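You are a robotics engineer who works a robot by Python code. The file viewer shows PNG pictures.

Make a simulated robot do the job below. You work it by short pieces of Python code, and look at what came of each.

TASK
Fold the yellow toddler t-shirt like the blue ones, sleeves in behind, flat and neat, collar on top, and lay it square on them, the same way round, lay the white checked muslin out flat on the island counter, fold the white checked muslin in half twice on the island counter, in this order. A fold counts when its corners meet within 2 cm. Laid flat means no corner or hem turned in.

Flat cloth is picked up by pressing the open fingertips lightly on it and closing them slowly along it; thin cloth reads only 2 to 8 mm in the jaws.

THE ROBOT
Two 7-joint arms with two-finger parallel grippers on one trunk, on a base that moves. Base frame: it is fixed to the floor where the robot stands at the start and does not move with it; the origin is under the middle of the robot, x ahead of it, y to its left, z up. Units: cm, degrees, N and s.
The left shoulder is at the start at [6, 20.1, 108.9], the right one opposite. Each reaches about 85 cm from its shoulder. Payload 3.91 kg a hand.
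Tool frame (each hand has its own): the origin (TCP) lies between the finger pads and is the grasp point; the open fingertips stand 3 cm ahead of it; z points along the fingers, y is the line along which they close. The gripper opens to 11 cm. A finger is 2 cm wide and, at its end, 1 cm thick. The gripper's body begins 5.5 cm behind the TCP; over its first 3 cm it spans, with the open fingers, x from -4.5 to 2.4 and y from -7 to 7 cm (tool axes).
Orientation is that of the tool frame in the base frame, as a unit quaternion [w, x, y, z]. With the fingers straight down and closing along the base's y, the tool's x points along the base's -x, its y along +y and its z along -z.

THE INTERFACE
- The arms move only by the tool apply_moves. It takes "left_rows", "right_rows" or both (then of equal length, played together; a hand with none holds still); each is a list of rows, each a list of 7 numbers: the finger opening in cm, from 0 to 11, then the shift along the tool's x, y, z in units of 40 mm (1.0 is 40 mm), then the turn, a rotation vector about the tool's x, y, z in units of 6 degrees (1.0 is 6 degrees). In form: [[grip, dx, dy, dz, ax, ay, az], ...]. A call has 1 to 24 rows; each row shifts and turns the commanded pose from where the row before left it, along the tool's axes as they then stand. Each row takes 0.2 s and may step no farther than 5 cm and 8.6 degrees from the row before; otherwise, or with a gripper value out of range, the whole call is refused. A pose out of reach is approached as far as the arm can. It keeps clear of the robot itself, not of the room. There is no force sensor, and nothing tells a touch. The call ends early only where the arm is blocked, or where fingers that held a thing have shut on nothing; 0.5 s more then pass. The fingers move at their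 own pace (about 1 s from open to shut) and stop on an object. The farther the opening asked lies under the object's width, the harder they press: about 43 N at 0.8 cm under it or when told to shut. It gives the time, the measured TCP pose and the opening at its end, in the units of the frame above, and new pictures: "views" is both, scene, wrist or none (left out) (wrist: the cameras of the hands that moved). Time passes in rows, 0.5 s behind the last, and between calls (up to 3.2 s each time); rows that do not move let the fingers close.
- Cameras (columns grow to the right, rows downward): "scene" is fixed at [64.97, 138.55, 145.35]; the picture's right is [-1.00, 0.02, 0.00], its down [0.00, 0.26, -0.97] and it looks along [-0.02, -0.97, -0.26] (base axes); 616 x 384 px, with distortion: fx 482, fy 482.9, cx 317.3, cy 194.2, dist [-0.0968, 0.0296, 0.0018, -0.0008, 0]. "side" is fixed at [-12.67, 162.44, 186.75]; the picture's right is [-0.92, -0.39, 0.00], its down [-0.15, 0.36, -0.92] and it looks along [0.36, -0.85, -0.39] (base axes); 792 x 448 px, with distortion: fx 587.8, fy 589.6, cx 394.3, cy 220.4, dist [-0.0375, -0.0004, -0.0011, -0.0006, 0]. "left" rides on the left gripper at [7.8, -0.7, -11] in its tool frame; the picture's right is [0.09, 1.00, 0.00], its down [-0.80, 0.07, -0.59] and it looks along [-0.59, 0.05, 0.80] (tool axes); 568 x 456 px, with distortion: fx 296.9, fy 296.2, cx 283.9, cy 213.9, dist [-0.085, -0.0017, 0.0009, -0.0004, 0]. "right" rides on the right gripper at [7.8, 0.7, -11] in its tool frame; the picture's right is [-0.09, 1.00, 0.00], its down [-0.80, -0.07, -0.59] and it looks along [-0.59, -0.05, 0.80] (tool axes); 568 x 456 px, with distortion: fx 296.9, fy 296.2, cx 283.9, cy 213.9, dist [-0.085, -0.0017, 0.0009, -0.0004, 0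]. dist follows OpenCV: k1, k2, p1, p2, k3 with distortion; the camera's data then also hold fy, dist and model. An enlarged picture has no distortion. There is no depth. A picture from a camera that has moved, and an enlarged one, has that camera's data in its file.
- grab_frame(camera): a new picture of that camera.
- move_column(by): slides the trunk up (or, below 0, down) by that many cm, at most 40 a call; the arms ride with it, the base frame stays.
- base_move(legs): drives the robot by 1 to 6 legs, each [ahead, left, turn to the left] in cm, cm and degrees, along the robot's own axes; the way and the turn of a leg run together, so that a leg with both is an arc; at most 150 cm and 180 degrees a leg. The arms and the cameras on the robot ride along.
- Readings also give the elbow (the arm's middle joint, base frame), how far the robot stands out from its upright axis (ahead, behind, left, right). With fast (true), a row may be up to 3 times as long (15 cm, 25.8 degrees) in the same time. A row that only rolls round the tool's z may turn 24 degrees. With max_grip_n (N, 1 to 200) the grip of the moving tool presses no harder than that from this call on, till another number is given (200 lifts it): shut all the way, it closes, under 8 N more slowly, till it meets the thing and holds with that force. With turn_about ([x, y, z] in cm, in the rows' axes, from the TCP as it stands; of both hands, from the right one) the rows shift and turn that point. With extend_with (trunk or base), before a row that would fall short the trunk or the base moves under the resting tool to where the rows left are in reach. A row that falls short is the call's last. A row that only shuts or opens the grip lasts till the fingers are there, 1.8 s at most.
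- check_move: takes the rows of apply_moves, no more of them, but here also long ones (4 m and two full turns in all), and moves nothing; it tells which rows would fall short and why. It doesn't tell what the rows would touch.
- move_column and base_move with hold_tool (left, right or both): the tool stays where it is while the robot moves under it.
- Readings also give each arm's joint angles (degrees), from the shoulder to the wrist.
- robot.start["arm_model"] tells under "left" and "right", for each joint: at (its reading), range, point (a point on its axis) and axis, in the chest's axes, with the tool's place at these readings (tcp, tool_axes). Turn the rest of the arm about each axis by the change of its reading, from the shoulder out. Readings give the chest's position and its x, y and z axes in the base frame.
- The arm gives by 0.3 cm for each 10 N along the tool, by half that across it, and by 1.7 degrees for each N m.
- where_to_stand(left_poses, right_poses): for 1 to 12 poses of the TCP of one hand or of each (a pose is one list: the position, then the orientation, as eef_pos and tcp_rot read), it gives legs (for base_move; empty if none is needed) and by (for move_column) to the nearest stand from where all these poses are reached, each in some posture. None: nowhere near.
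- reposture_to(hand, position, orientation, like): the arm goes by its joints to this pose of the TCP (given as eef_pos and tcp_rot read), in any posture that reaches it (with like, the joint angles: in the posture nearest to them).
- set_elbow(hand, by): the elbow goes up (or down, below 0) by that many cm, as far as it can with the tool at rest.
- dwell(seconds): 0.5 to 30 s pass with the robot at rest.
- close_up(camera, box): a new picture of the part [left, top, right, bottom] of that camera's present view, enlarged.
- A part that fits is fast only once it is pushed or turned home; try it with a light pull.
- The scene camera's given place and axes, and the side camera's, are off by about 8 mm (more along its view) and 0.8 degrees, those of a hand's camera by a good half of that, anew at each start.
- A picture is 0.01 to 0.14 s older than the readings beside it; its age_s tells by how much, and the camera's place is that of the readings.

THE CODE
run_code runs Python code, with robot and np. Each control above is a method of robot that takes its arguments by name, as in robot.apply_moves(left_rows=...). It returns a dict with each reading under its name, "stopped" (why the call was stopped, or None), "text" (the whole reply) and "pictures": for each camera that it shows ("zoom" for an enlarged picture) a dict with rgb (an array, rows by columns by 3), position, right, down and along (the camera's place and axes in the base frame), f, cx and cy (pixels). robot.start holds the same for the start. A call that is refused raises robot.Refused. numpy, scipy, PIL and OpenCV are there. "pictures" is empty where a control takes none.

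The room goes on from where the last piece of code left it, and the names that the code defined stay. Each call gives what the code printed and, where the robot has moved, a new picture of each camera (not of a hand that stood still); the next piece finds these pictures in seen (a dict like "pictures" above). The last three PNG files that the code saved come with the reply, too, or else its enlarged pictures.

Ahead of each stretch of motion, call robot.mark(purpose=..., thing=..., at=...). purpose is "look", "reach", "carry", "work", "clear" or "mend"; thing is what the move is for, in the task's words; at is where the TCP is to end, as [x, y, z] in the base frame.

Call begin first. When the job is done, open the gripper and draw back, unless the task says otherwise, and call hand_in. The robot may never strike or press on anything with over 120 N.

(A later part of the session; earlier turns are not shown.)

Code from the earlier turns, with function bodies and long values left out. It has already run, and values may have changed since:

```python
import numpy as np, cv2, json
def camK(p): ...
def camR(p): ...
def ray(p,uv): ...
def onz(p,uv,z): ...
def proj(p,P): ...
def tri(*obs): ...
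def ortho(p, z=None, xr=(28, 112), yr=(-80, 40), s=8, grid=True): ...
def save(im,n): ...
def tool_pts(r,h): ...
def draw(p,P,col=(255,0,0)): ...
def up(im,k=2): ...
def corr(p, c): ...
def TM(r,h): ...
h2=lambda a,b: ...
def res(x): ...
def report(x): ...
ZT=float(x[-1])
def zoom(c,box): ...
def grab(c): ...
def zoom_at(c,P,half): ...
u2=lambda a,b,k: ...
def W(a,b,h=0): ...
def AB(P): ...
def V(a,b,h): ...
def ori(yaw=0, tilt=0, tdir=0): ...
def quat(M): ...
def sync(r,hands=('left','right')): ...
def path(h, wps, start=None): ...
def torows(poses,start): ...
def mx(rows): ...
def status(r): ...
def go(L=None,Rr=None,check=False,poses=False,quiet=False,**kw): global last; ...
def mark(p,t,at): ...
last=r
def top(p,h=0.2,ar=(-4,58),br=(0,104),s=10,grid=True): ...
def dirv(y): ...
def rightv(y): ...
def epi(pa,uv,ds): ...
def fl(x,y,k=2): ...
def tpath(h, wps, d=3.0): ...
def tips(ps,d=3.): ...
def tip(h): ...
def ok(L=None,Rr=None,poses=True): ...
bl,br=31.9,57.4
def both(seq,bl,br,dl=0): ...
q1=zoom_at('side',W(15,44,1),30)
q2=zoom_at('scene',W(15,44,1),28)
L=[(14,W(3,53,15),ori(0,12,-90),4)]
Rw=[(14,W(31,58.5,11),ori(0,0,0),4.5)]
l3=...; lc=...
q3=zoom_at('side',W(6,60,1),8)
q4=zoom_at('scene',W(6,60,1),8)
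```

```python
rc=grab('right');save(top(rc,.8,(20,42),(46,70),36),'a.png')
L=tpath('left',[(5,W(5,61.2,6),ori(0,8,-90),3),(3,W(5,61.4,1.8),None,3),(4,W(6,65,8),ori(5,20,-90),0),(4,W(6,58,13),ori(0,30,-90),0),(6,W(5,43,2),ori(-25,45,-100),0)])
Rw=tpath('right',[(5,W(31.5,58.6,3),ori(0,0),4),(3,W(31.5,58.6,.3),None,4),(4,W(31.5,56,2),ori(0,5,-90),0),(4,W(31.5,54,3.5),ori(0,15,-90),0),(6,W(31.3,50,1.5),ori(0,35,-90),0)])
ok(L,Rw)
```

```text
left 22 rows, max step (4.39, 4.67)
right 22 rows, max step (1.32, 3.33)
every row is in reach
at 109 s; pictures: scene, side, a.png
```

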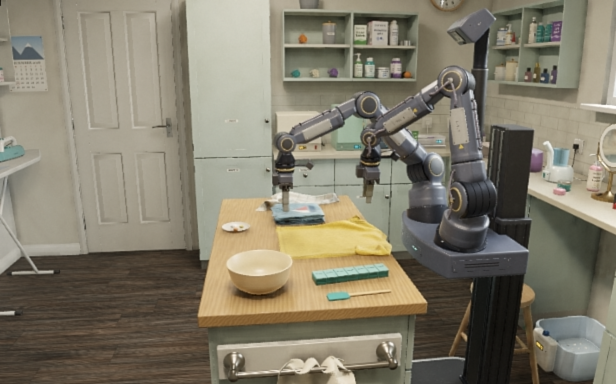

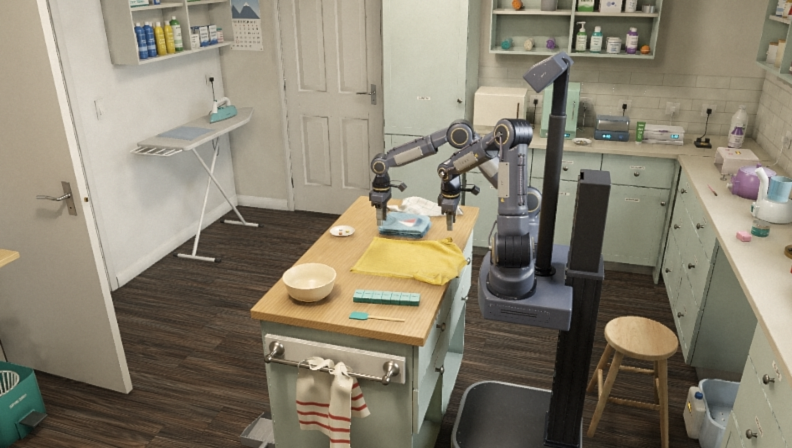

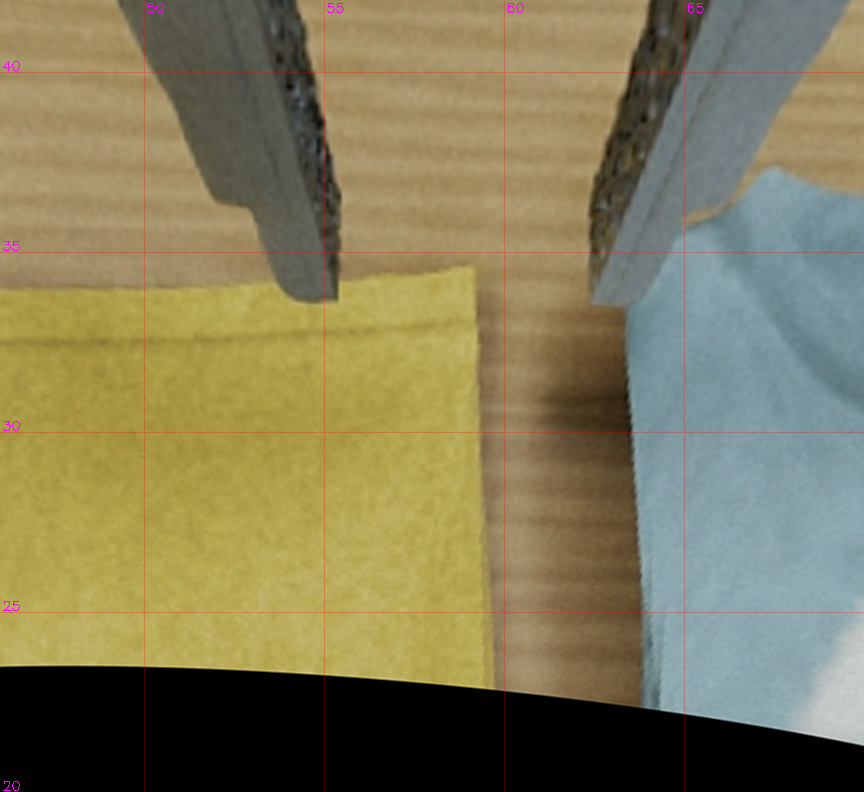

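```python
def segd(p,q,r_,s):
    t=np.linspace(0,1,25)[:,None];A=p+t*(q-p);B=r_+t*(s-r_);return np.linalg.norm(A[:,None]-B[None],axis=2).min()
def links(r,h):
    c=np.array(r['chest position']);ax=np.array(r['chest axes']);sh=c+ax.T@[5.87,20.15*(1 if h=='left' else -1),0]
    p,M=TM(r,h);w=p-20.5*M[:,2];e=np.array(r[h+'_elbow']);return [(sh,e),(e,w),(w,p-5.5*M[:,2])]
def clear(r): 
    d=np.array([[segd(*a,*b) for b in links(r,'right')] for a in links(r,'left')]);return d.min().round(1),np.unravel_index(d.argmin(),(3,3))
print(clear(last))
L=tpath('left',[(6,W(5.0,61.4,5.5),ori(0,9,-90),3.0),(4,W(5.0,61.5,1.9),None,3.0)])
Rw=tpath('right',[(6,W(31.5,58.5,1.6),ori(3,3,90),3.8),(4,W(31.5,58.5,.25),None,3.8)])
mark('reach','yellow toddler t-shirt',L[-1][0])
r=go(L=L,Rr=Rw,poses=True);print(clear(r))
l3=zoom('left',[200,90,380,240]);r3=zoom('right',[200,90,380,240])
save(np.hstack([l3['rgb'][::-1,::-1],r3['rgb'][::-1,::-1]]),'a.png')
q3=zoom_at('side',W(6,60,1),8);save(q3['rgb'],'b.png')
```

```text
(np.float64(15.6), (np.int64(1), np.int64(1)))
left ab [ 5.08 61.06  4.9 ] err [0.08 0.03 0.04] ang 0.1 w 2.96 q [-75, 59, -33, 97, 32, 43, 28] elb [-14.  44.  46.]
right ab [31.53 58.78  3.38] err [0.03 0.13 0.14] ang 0.4 w 3.77 q [-17, 56, -19, 70, -1, 58, 3] elb [ 5. 63. 41.]
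t 112.2 stopped None chest z 108.85
(np.float64(10.6), (np.int64(1), np.int64(0)))
at 112 s; pictures: scene, right, left, side, a.png, b.png
```

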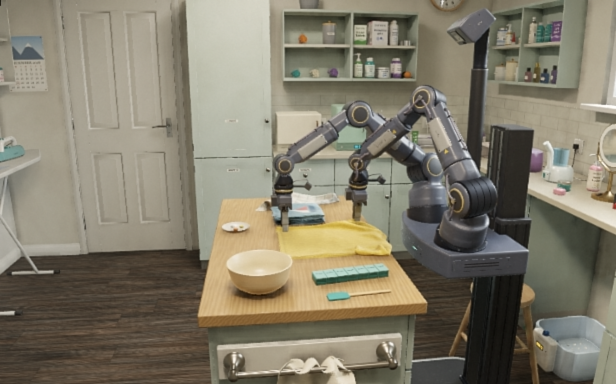

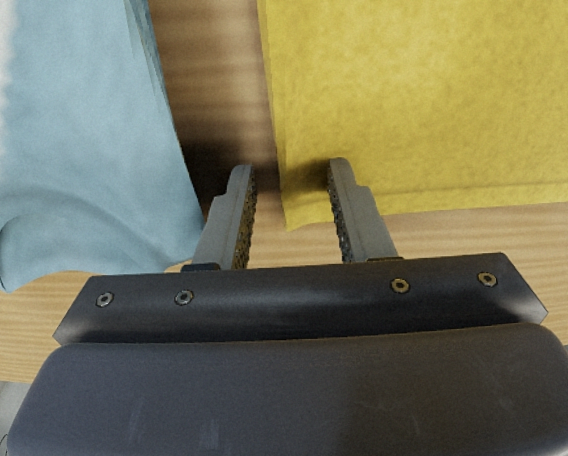

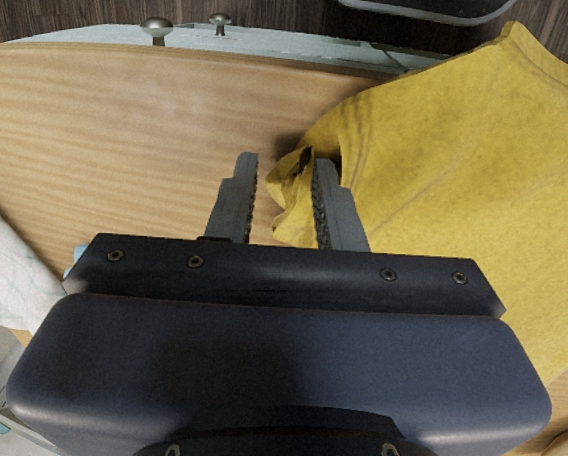

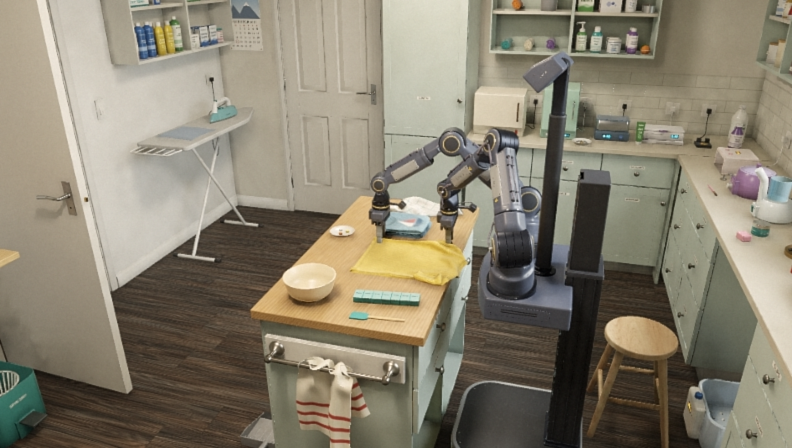

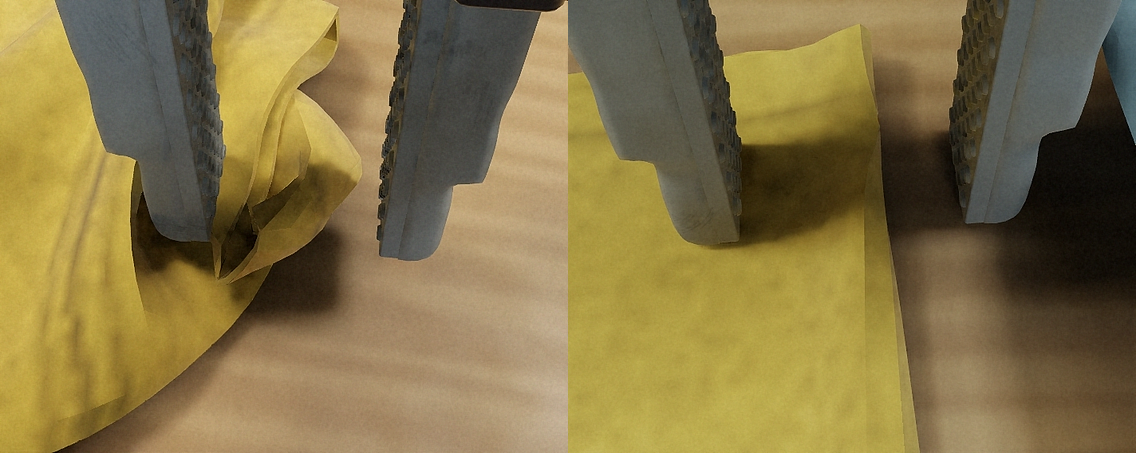

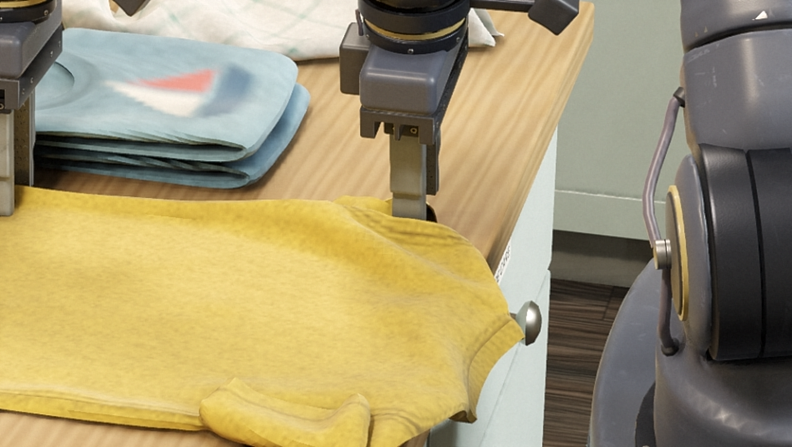

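```python
L=tpath('left',[(2,W(5.0,61.4,1.6),None,2.4),(5,W(5.0,61.0,1.6),None,0),(4,None,None,0)])
SMOOTH=False
Rw=tpath('right',[(1,None,None,3.3),(7,W(31.45,56.95,.3),ori(3,2,90),0),(1,W(31.45,56.8,.35),None,0),(2,None,None,0)])
SMOOTH=True
r=go(L=L,Rr=Rw,poses=True)
l3=zoom('left',[200,90,380,240]);r3=zoom('right',[200,90,380,240])
save(np.hstack([l3['rgb'][::-1,::-1],r3['rgb'][::-1,::-1]]),'a.png')
r=robot.set_elbow(hand='right',by=-3.5);last=r;status(r);print(clear(r))
```

```text
left ab [ 5.11 60.6   4.61] err [0.11 0.07 0.05] ang 0.2 w 0.41 q [-74, 58, -33, 98, 32, 42, 27] elb [-14.  44.  46.]
right ab [31.47 57.08  3.47] err [0.02 0.18 0.12] ang 0.3 w 0.24 q [-19, 57, -20, 70, -2, 57, 6] elb [ 5. 62. 41.]
t 114.5 stopped None chest z 108.84
left ab [ 5.1  60.62  4.61] err [0.1  0.09 0.05] ang 0.2 w 0.41 q [-74, 58, -33, 98, 32, 42, 27] elb [-14.  44.  46.]
right ab [31.45 57.07  3.47] err [-0.    0.17  0.12] ang 0.3 w 0.24 q [2, 57, 19, 70, -38, 64, 26] elb [ 7. 72. 37.]
t 116.8 stopped None chest z 108.87
(np.float64(15.2), (np.int64(1), np.int64(0)))
at 117 s; pictures: scene, right, left, side, a.png
```

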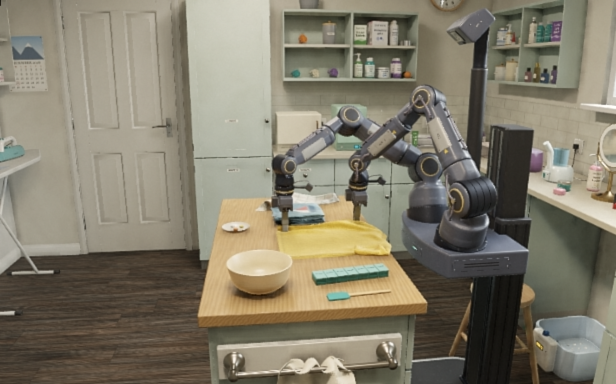

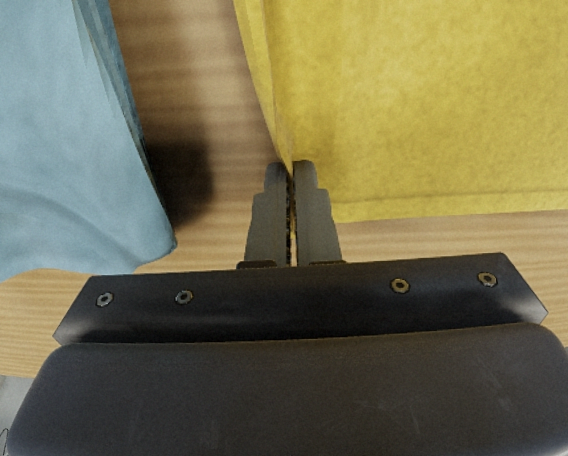

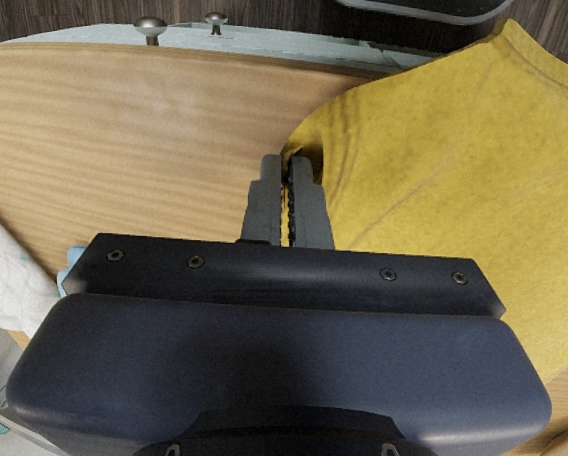

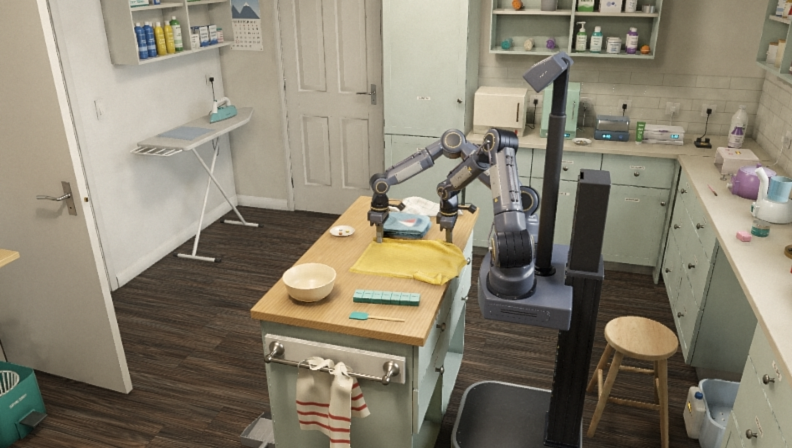

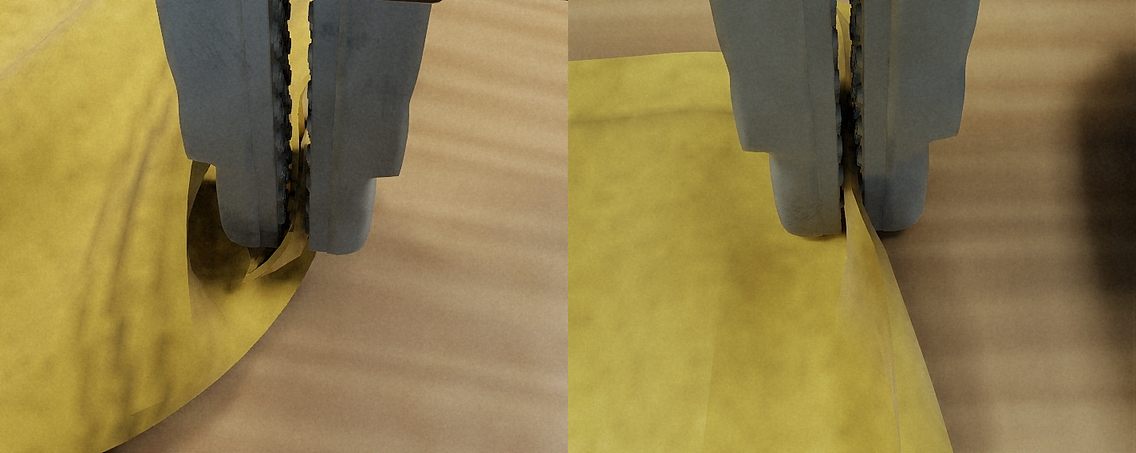

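```python
L=tpath('left',[(3,W(5.2,63.5,3.2),ori(3,15,-90),0),(5,W(6,66.5,6),ori(8,24,-90),0)])
mark('work','yellow toddler t-shirt',L[-1][0])
r=go(L=L,poses=True);print(clear(r))
lc=grab('left');save(up(lc['rgb'][:260][::-1,::-1].copy(),2),'a.png')
q3=zoom_at('side',W(12,55,1),18);save(up(q3['rgb'],1.3),'b.png');q4=zoom_at('scene',W(12,55,1),18);save(up(q4['rgb'],1.6),'c.png')
```

```text
left ab [ 6.06 65.32  8.75] err [0.06 0.04 0.01] ang 0.5 w 0.37 q [-70, 54, -28, 96, 42, 38, 26] elb [-12.  41.  48.]
right ab [31.45 57.07  3.46] err [-0.    0.17  0.11] ang 0.3 w 0.24 q [2, 57, 19, 70, -38, 64, 26] elb [ 6. 72. 37.]
t 118.6 stopped None chest z 108.81
(np.float64(14.4), (np.int64(1), np.int64(1)))
at 119 s; pictures: scene, left, side, a.png, b.png, c.png
```

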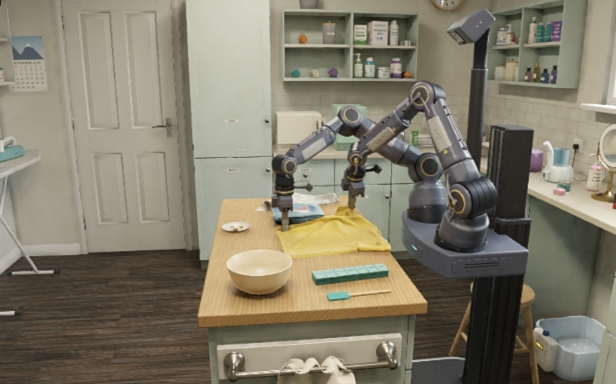

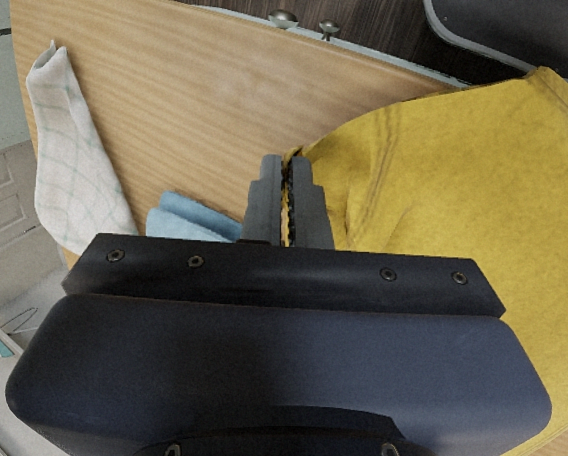

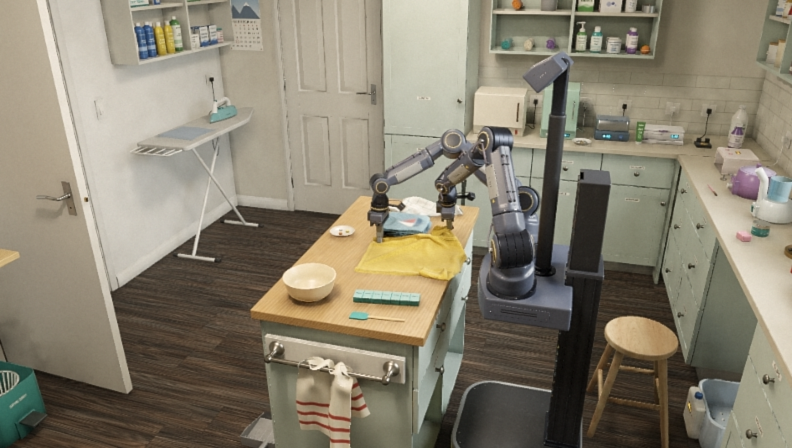

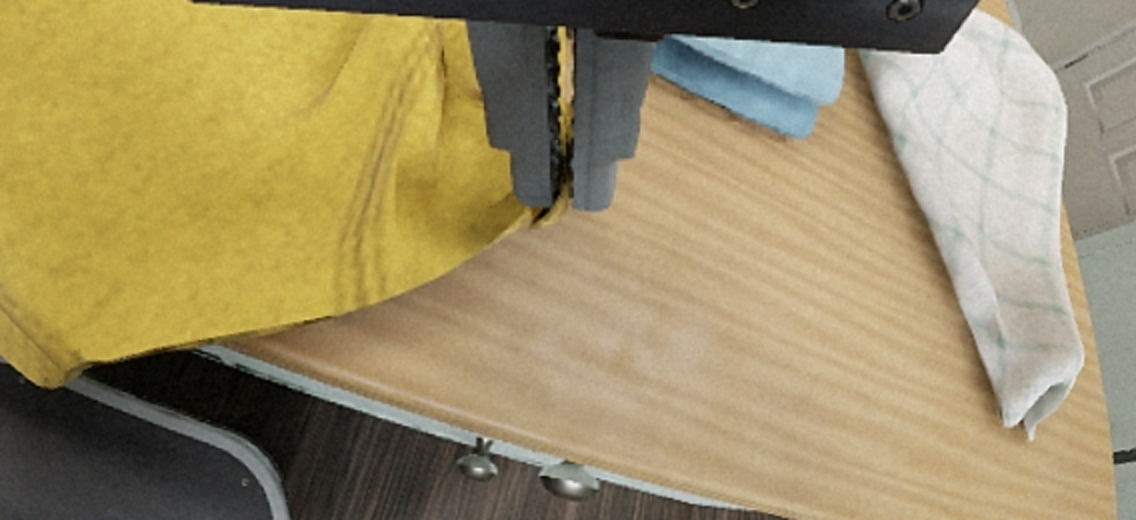

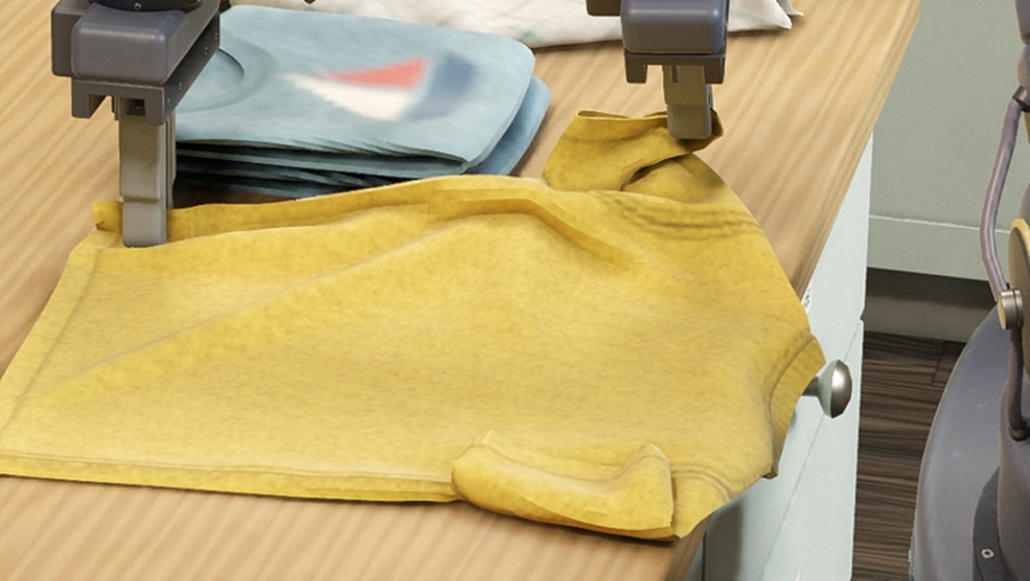

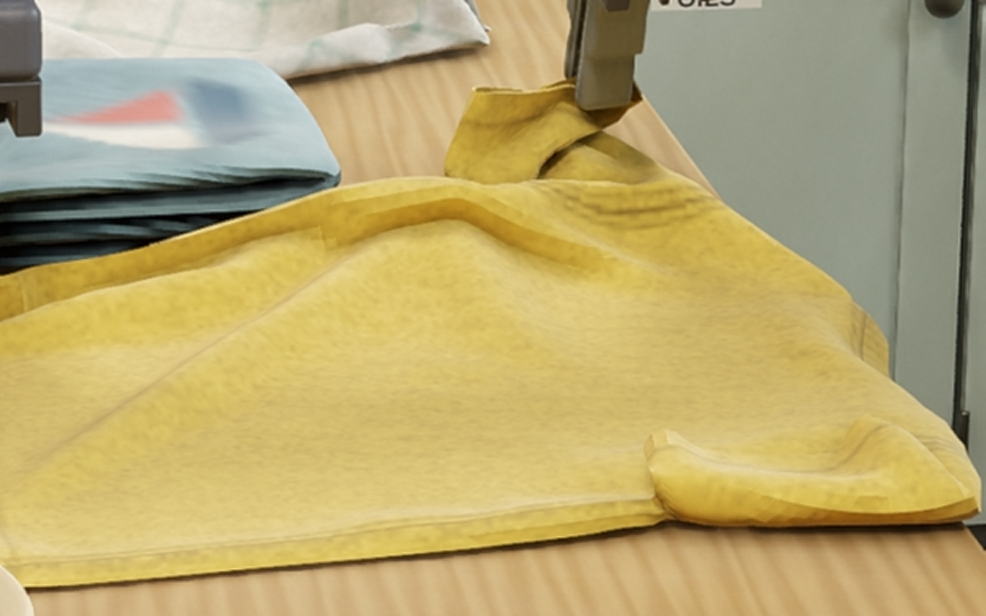

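```python
q1=zoom_at('side',W(15,46,1),30);save(top(q1,.8,(-8,42),(15,75),17),'c.png')
rc=grab('right');save(up(rc['rgb'][:270][::-1,::-1].copy(),2),'a.png')
for n,a,b in [('cuff low corner',(578,113),(475,89)),('neckR',(806,330),(853,305)),('Lcuff',(490,432),(665,431)),('ridge',(520,213),(465,222)),('pit',(541,180),(447,176))]:
    X,e=tri((q3,u2(*a,1.3)),(q4,u2(*b,1.6)));print(n,AB(X),e)
save(top(lc,1.2,(-8,20),(36,76),24),'b.png')
```

```text
cuff low corner [11.29 63.93  6.72] [0.02, 0.02]
neckR [-1.77 56.17  0.17] [0.04, 0.04]
Lcuff [ 9.33 38.12  2.33] [0.01, 0.01]
ridge [12.73 58.04  3.52] [0.19, 0.19]
pit [12.66 61.92  3.86] [0.07, 0.07]
at 119 s; pictures: c.png, a.png, b.png
```

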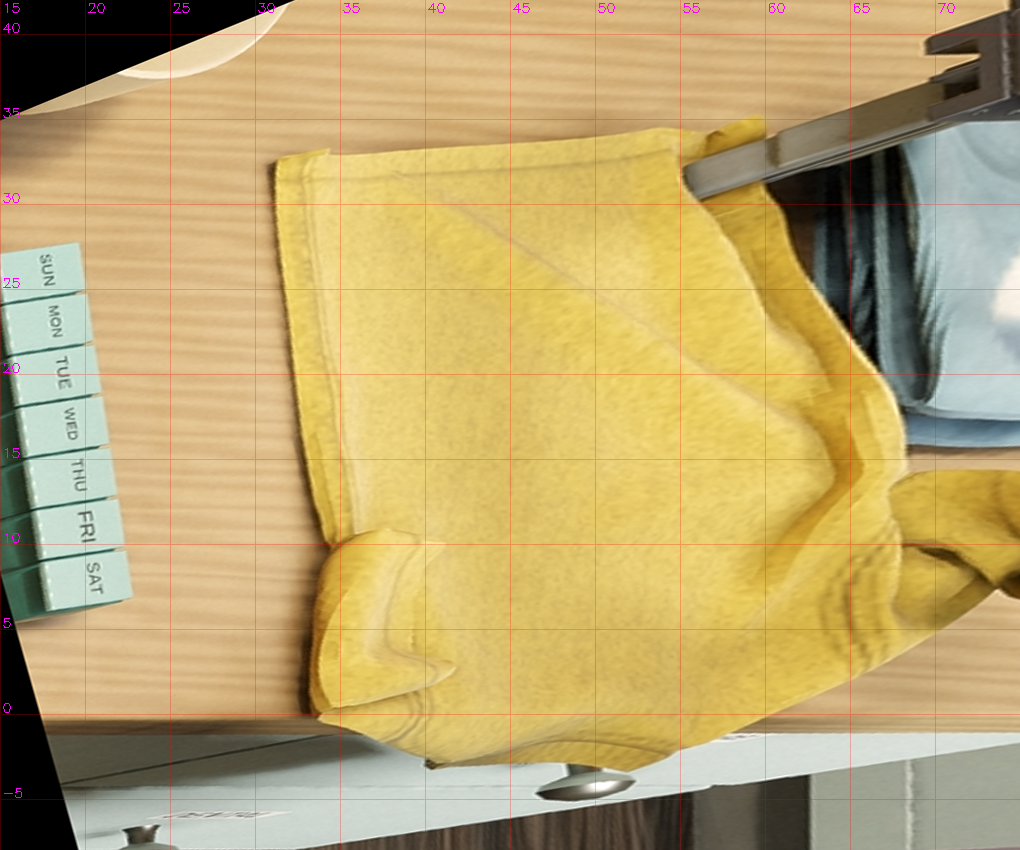

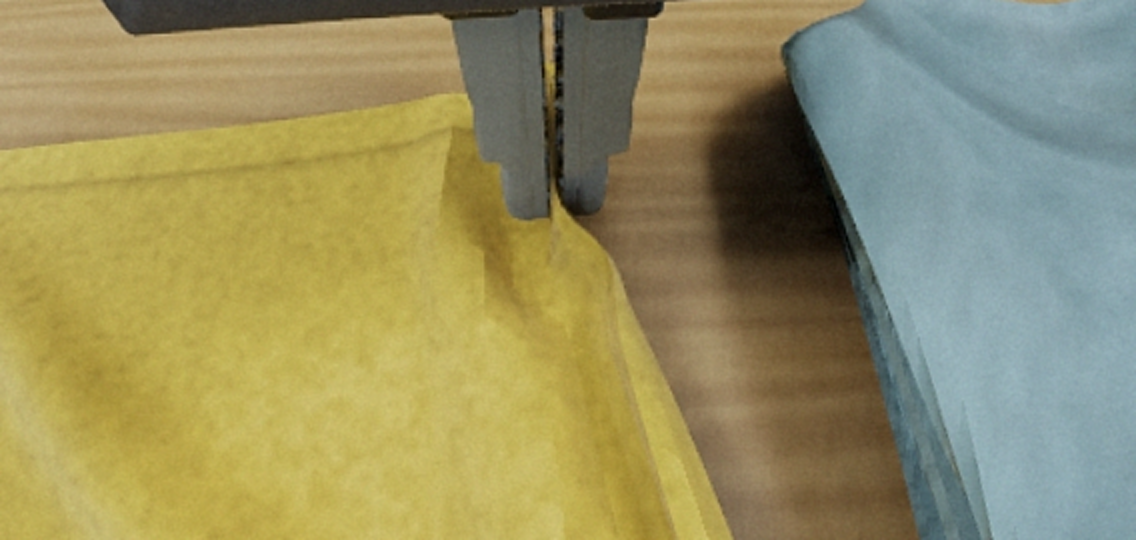

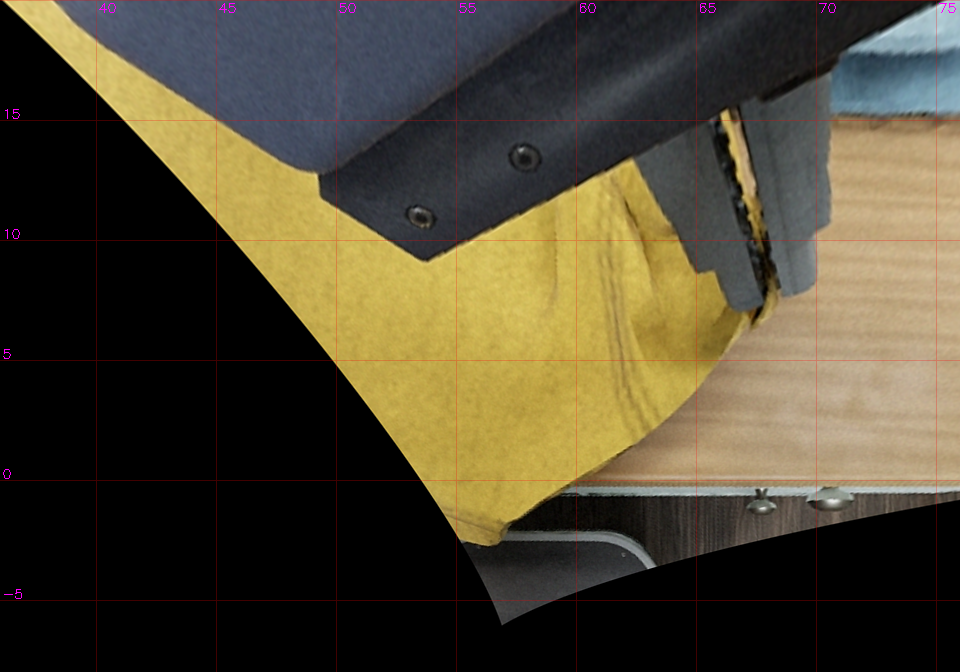

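```python
L=tpath('left',[(4,W(5.9,61.5,8.3),ori(0,28,-90),0),(4,W(5.6,56,6.8),ori(-8,36,-95),0),(4,W(5.2,51.5,3.2),ori(-15,42,-100),0)])
Rw=tpath('right',[(4,W(31.3,55.8,2.4),ori(6,8,-82),0),(4,W(30.9,53.3,3.0),ori(8,22,-82),0),(4,W(30.5,51.0,2.0),ori(10,35,-80),0)])
if ok(L,Rw):
    mark('work','yellow toddler t-shirt',L[-1][0])
    r=go(L=L,Rr=Rw,poses=True);print(clear(r))
    q1=zoom_at('side',W(15,48,1),24);q2=zoom_at('scene',W(15,48,1),24)
    save(up(q1['rgb'],1.4),'a.png');save(up(q2['rgb'],1.6),'b.png')
    lc=grab('left');rc=grab('right');save(np.vstack([up(rc['rgb'][:270][::-1,::-1].copy(),1.7),up(lc['rgb'][:270][::-1,::-1].copy(),1.7)]),'c.png')
```

```text
left 12 rows, max step (1.98, 2.78)
right 12 rows, max step (1.01, 3.54)
every row is in reach
left ab [ 5.67 49.59  5.51] err [0.12 0.06 0.08] ang 0.3 w 0.37 q [-24, 39, -4, 122, 58, 30, -46] elb [-2. 24. 48.]
right ab [30.27 49.32  4.52] err [0.07 0.01 0.06] ang 0.5 w 0.24 q [-25, 70, 4, 60, -54, 83, 40] elb [ 7. 56. 36.]
t 121.7 stopped None chest z 108.88
(np.float64(16.1), (np.int64(1), np.int64(1)))
at 122 s; pictures: scene, right, left, side, a.png, b.png, c.png
```

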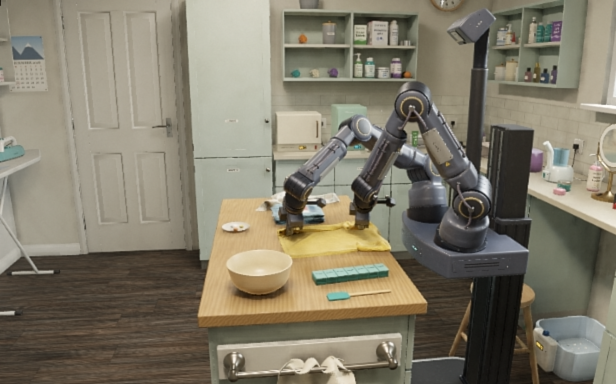

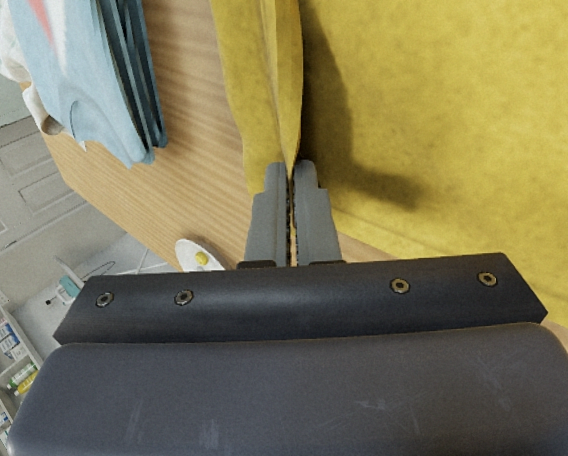

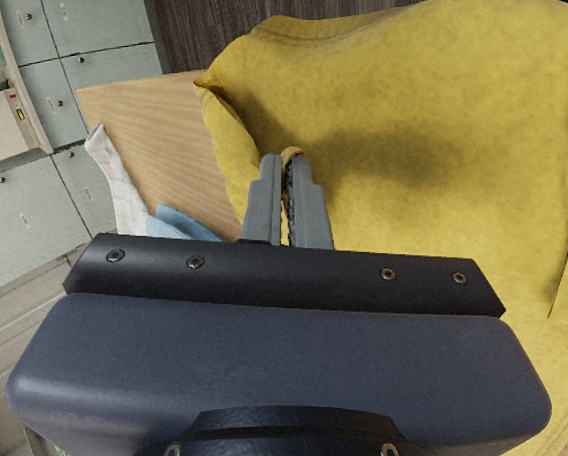

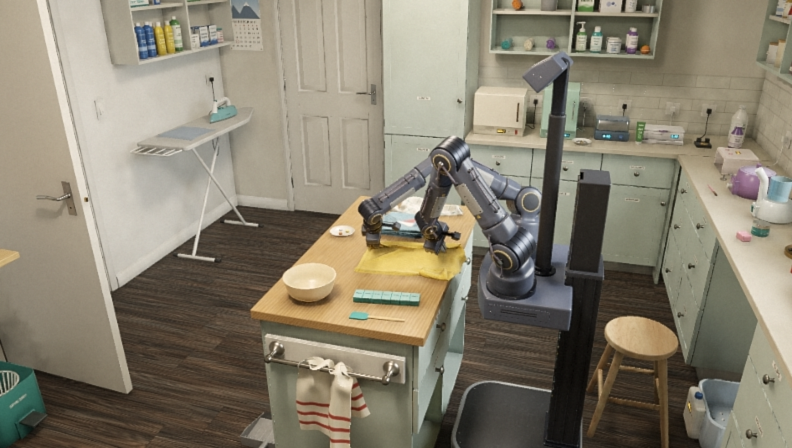

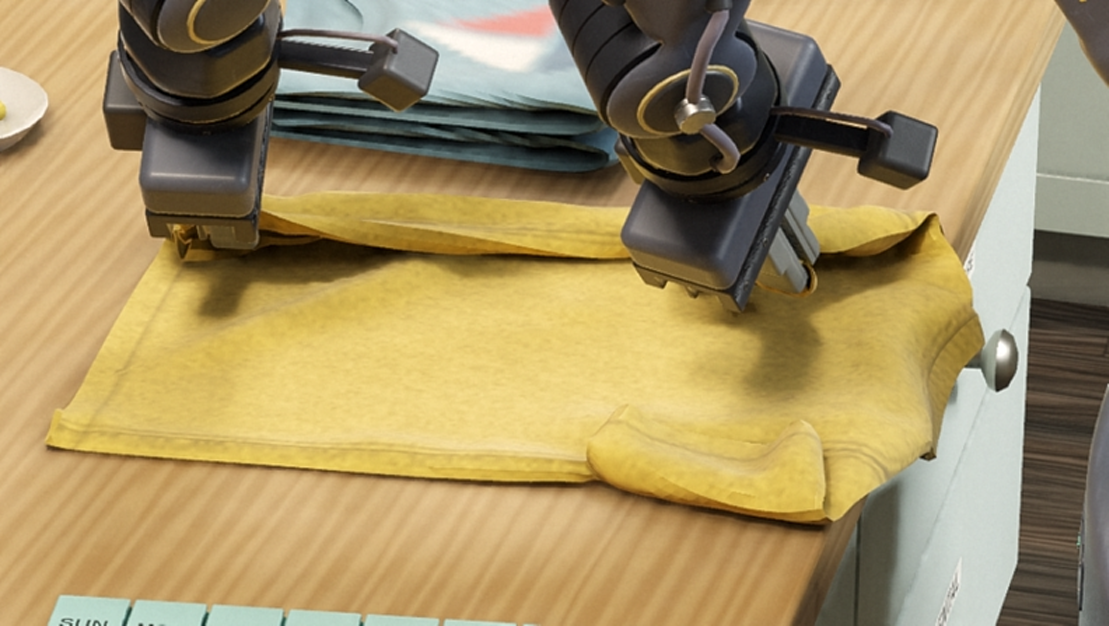

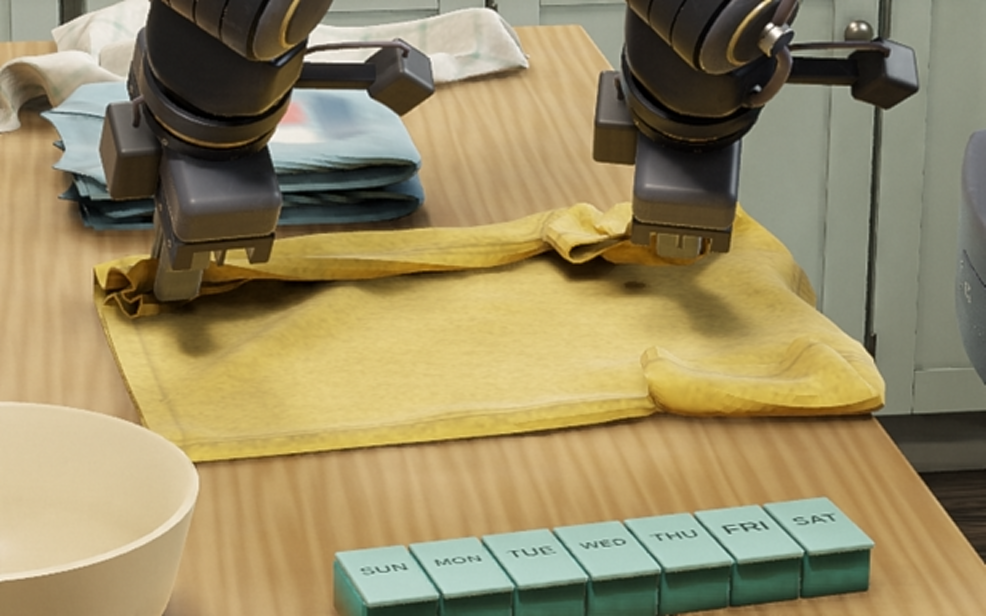

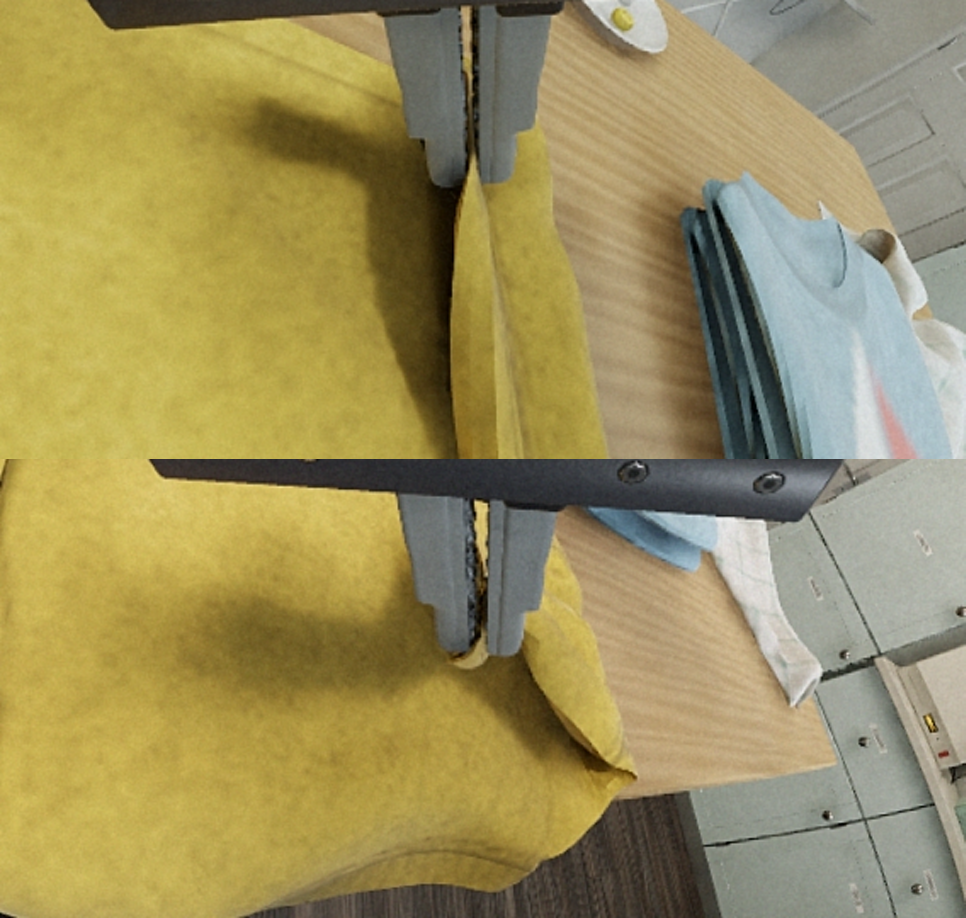

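```python
save(top(q1,.8,(-8,42),(25,70),18),'a.png')
save(np.hstack([top(rc,1.2,(18,38),(40,64),22),top(lc,1.2,(-6,14),(40,64),22)]),'b.png')
q4=zoom_at('scene',W(30,50,1),7);q3=zoom_at('side',W(4,55,1),7);save(np.vstack([cv2.resize(q4['rgb'],(792,494)),q3['rgb']]),'c.png')
for n,a,b in [('shoulder fold',(933,214),(738,207)),('hem fold',(172,238),(95,266))]:
    X,e=tri((q1,u2(*a,1.4)),(q2,u2(*b,1.6)));print(n,AB(X),e)
X,e=tri((q1,u2(933,214,1.4)),(lc,(193,84)));print(AB(X),e)
X,e=tri((q1,u2(984,343,1.4)),(lc,(272,16)));print('neckR',AB(X),e)
```

```text
shoulder fold [ 0.46 59.45  2.16] [0.32, 0.32]
hem fold [33.97 50.96  1.95] [0.97, 0.97]
[ 0.73 60.92  1.85] [0.07, 0.07]
neckR [-2.67 55.63 -1.64] [0.04, 0.04]
at 122 s; pictures: a.png, b.png, c.png
```

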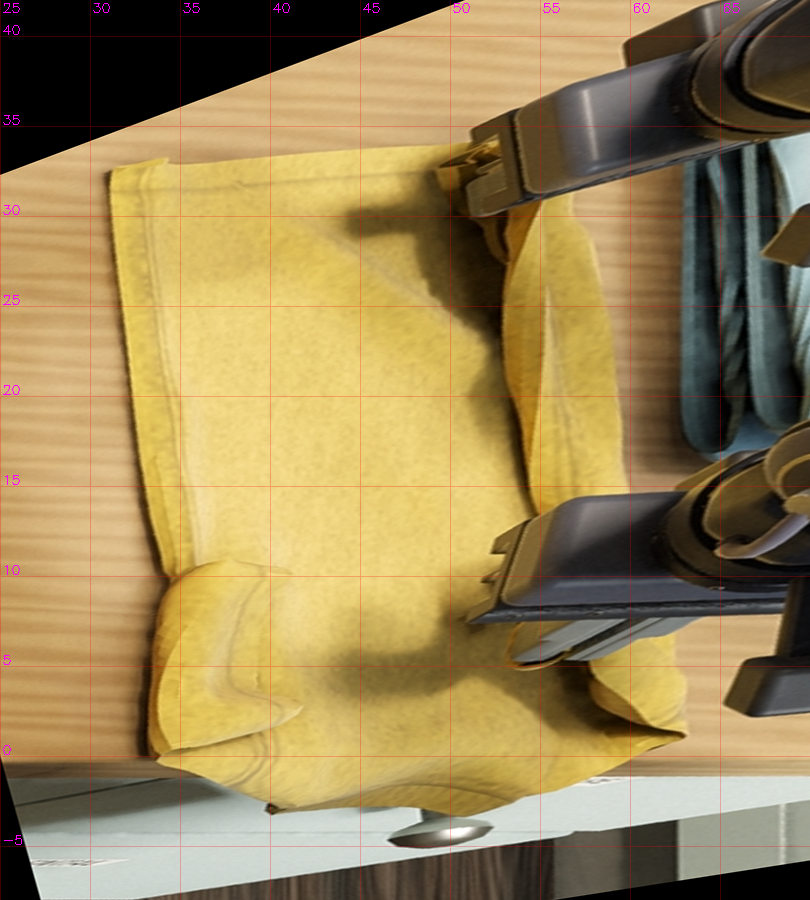

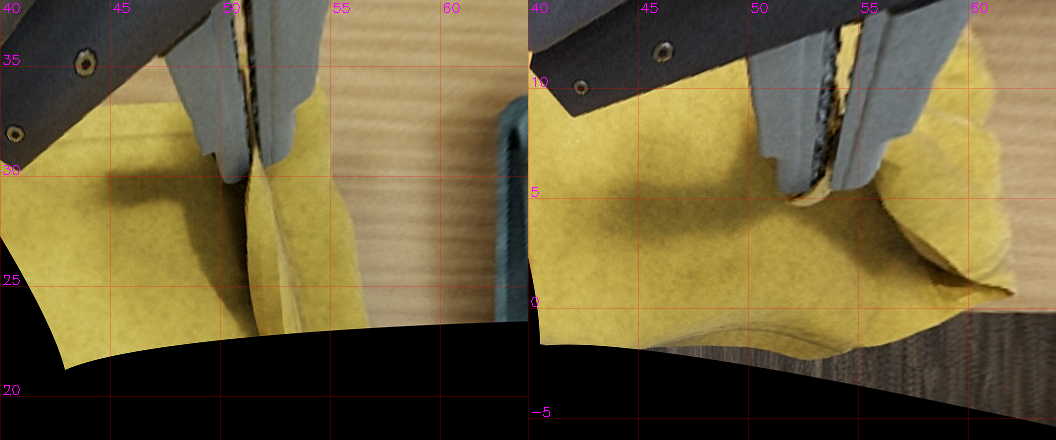

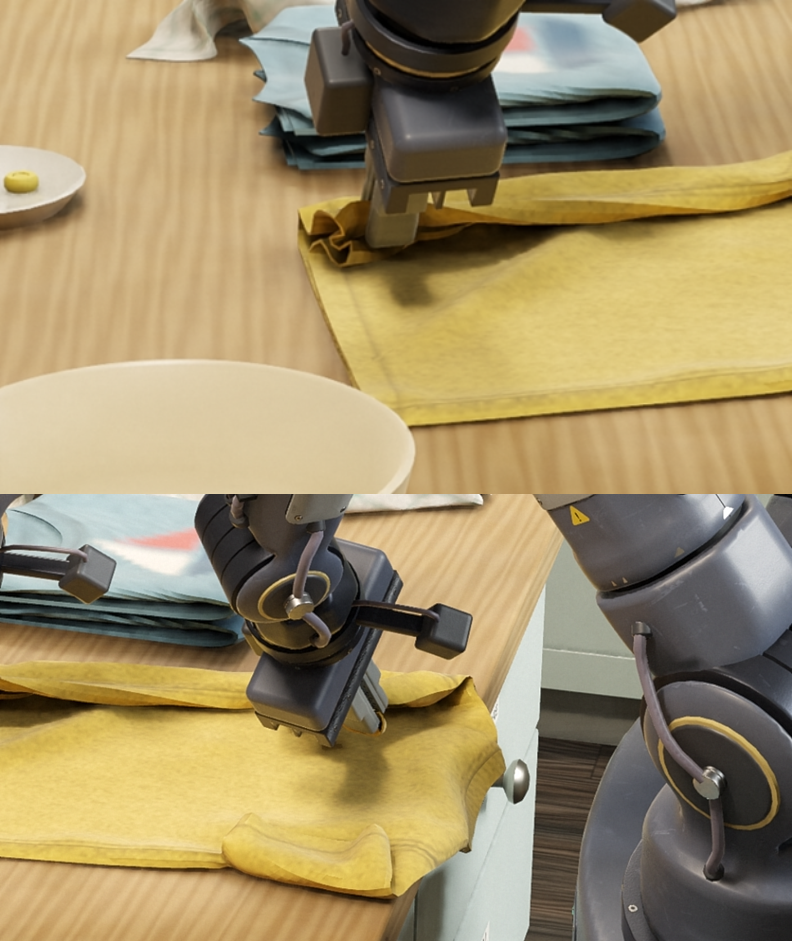

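```python
L=tpath('left',[(6,W(4.7,47.8,2.2),ori(-15,44,-100),0)])
Rw=tpath('right',[(6,W(30.2,49.1,1.6),ori(10,38,-80),0)])
r=go(L=L,Rr=Rw,poses=True);print(clear(r))
def look(c=(15,48),hl=1.2):
    global q1,q2,lc,rc
    q1=zoom_at('side',W(c[0],c[1],1),24);q2=zoom_at('scene',W(c[0],c[1],1),24);lc=grab('left');rc=grab('right')
    save(np.vstack([up(q1['rgb'],1.3),cv2.resize(q2['rgb'],(1030,642))]),'a.png')
look()
save(top(q1,.8,(-8,42),(25,70),18),'b.png')
save(np.hstack([top(rc,1.2,(18,38),(40,64),22),top(lc,1.2,(-6,14),(40,64),22)]),'c.png')
```

```text
left ab [ 5.17 45.72  4.38] err [ 0.1  -0.02  0.02] ang 0.3 w 0.37 q [-15, 38, -3, 126, 58, 31, -55] elb [-1. 20. 47.]
right ab [29.89 47.3   3.93] err [ 0.01  0.02 -0.03] ang 0.4 w 0.24 q [-28, 73, 4, 56, -55, 86, 41] elb [ 7. 54. 34.]
t 124.0 stopped None chest z 108.87
(np.float64(17.3), (np.int64(2), np.int64(1)))
at 124 s; pictures: scene, right, left, side, a.png, b.png, c.png
```

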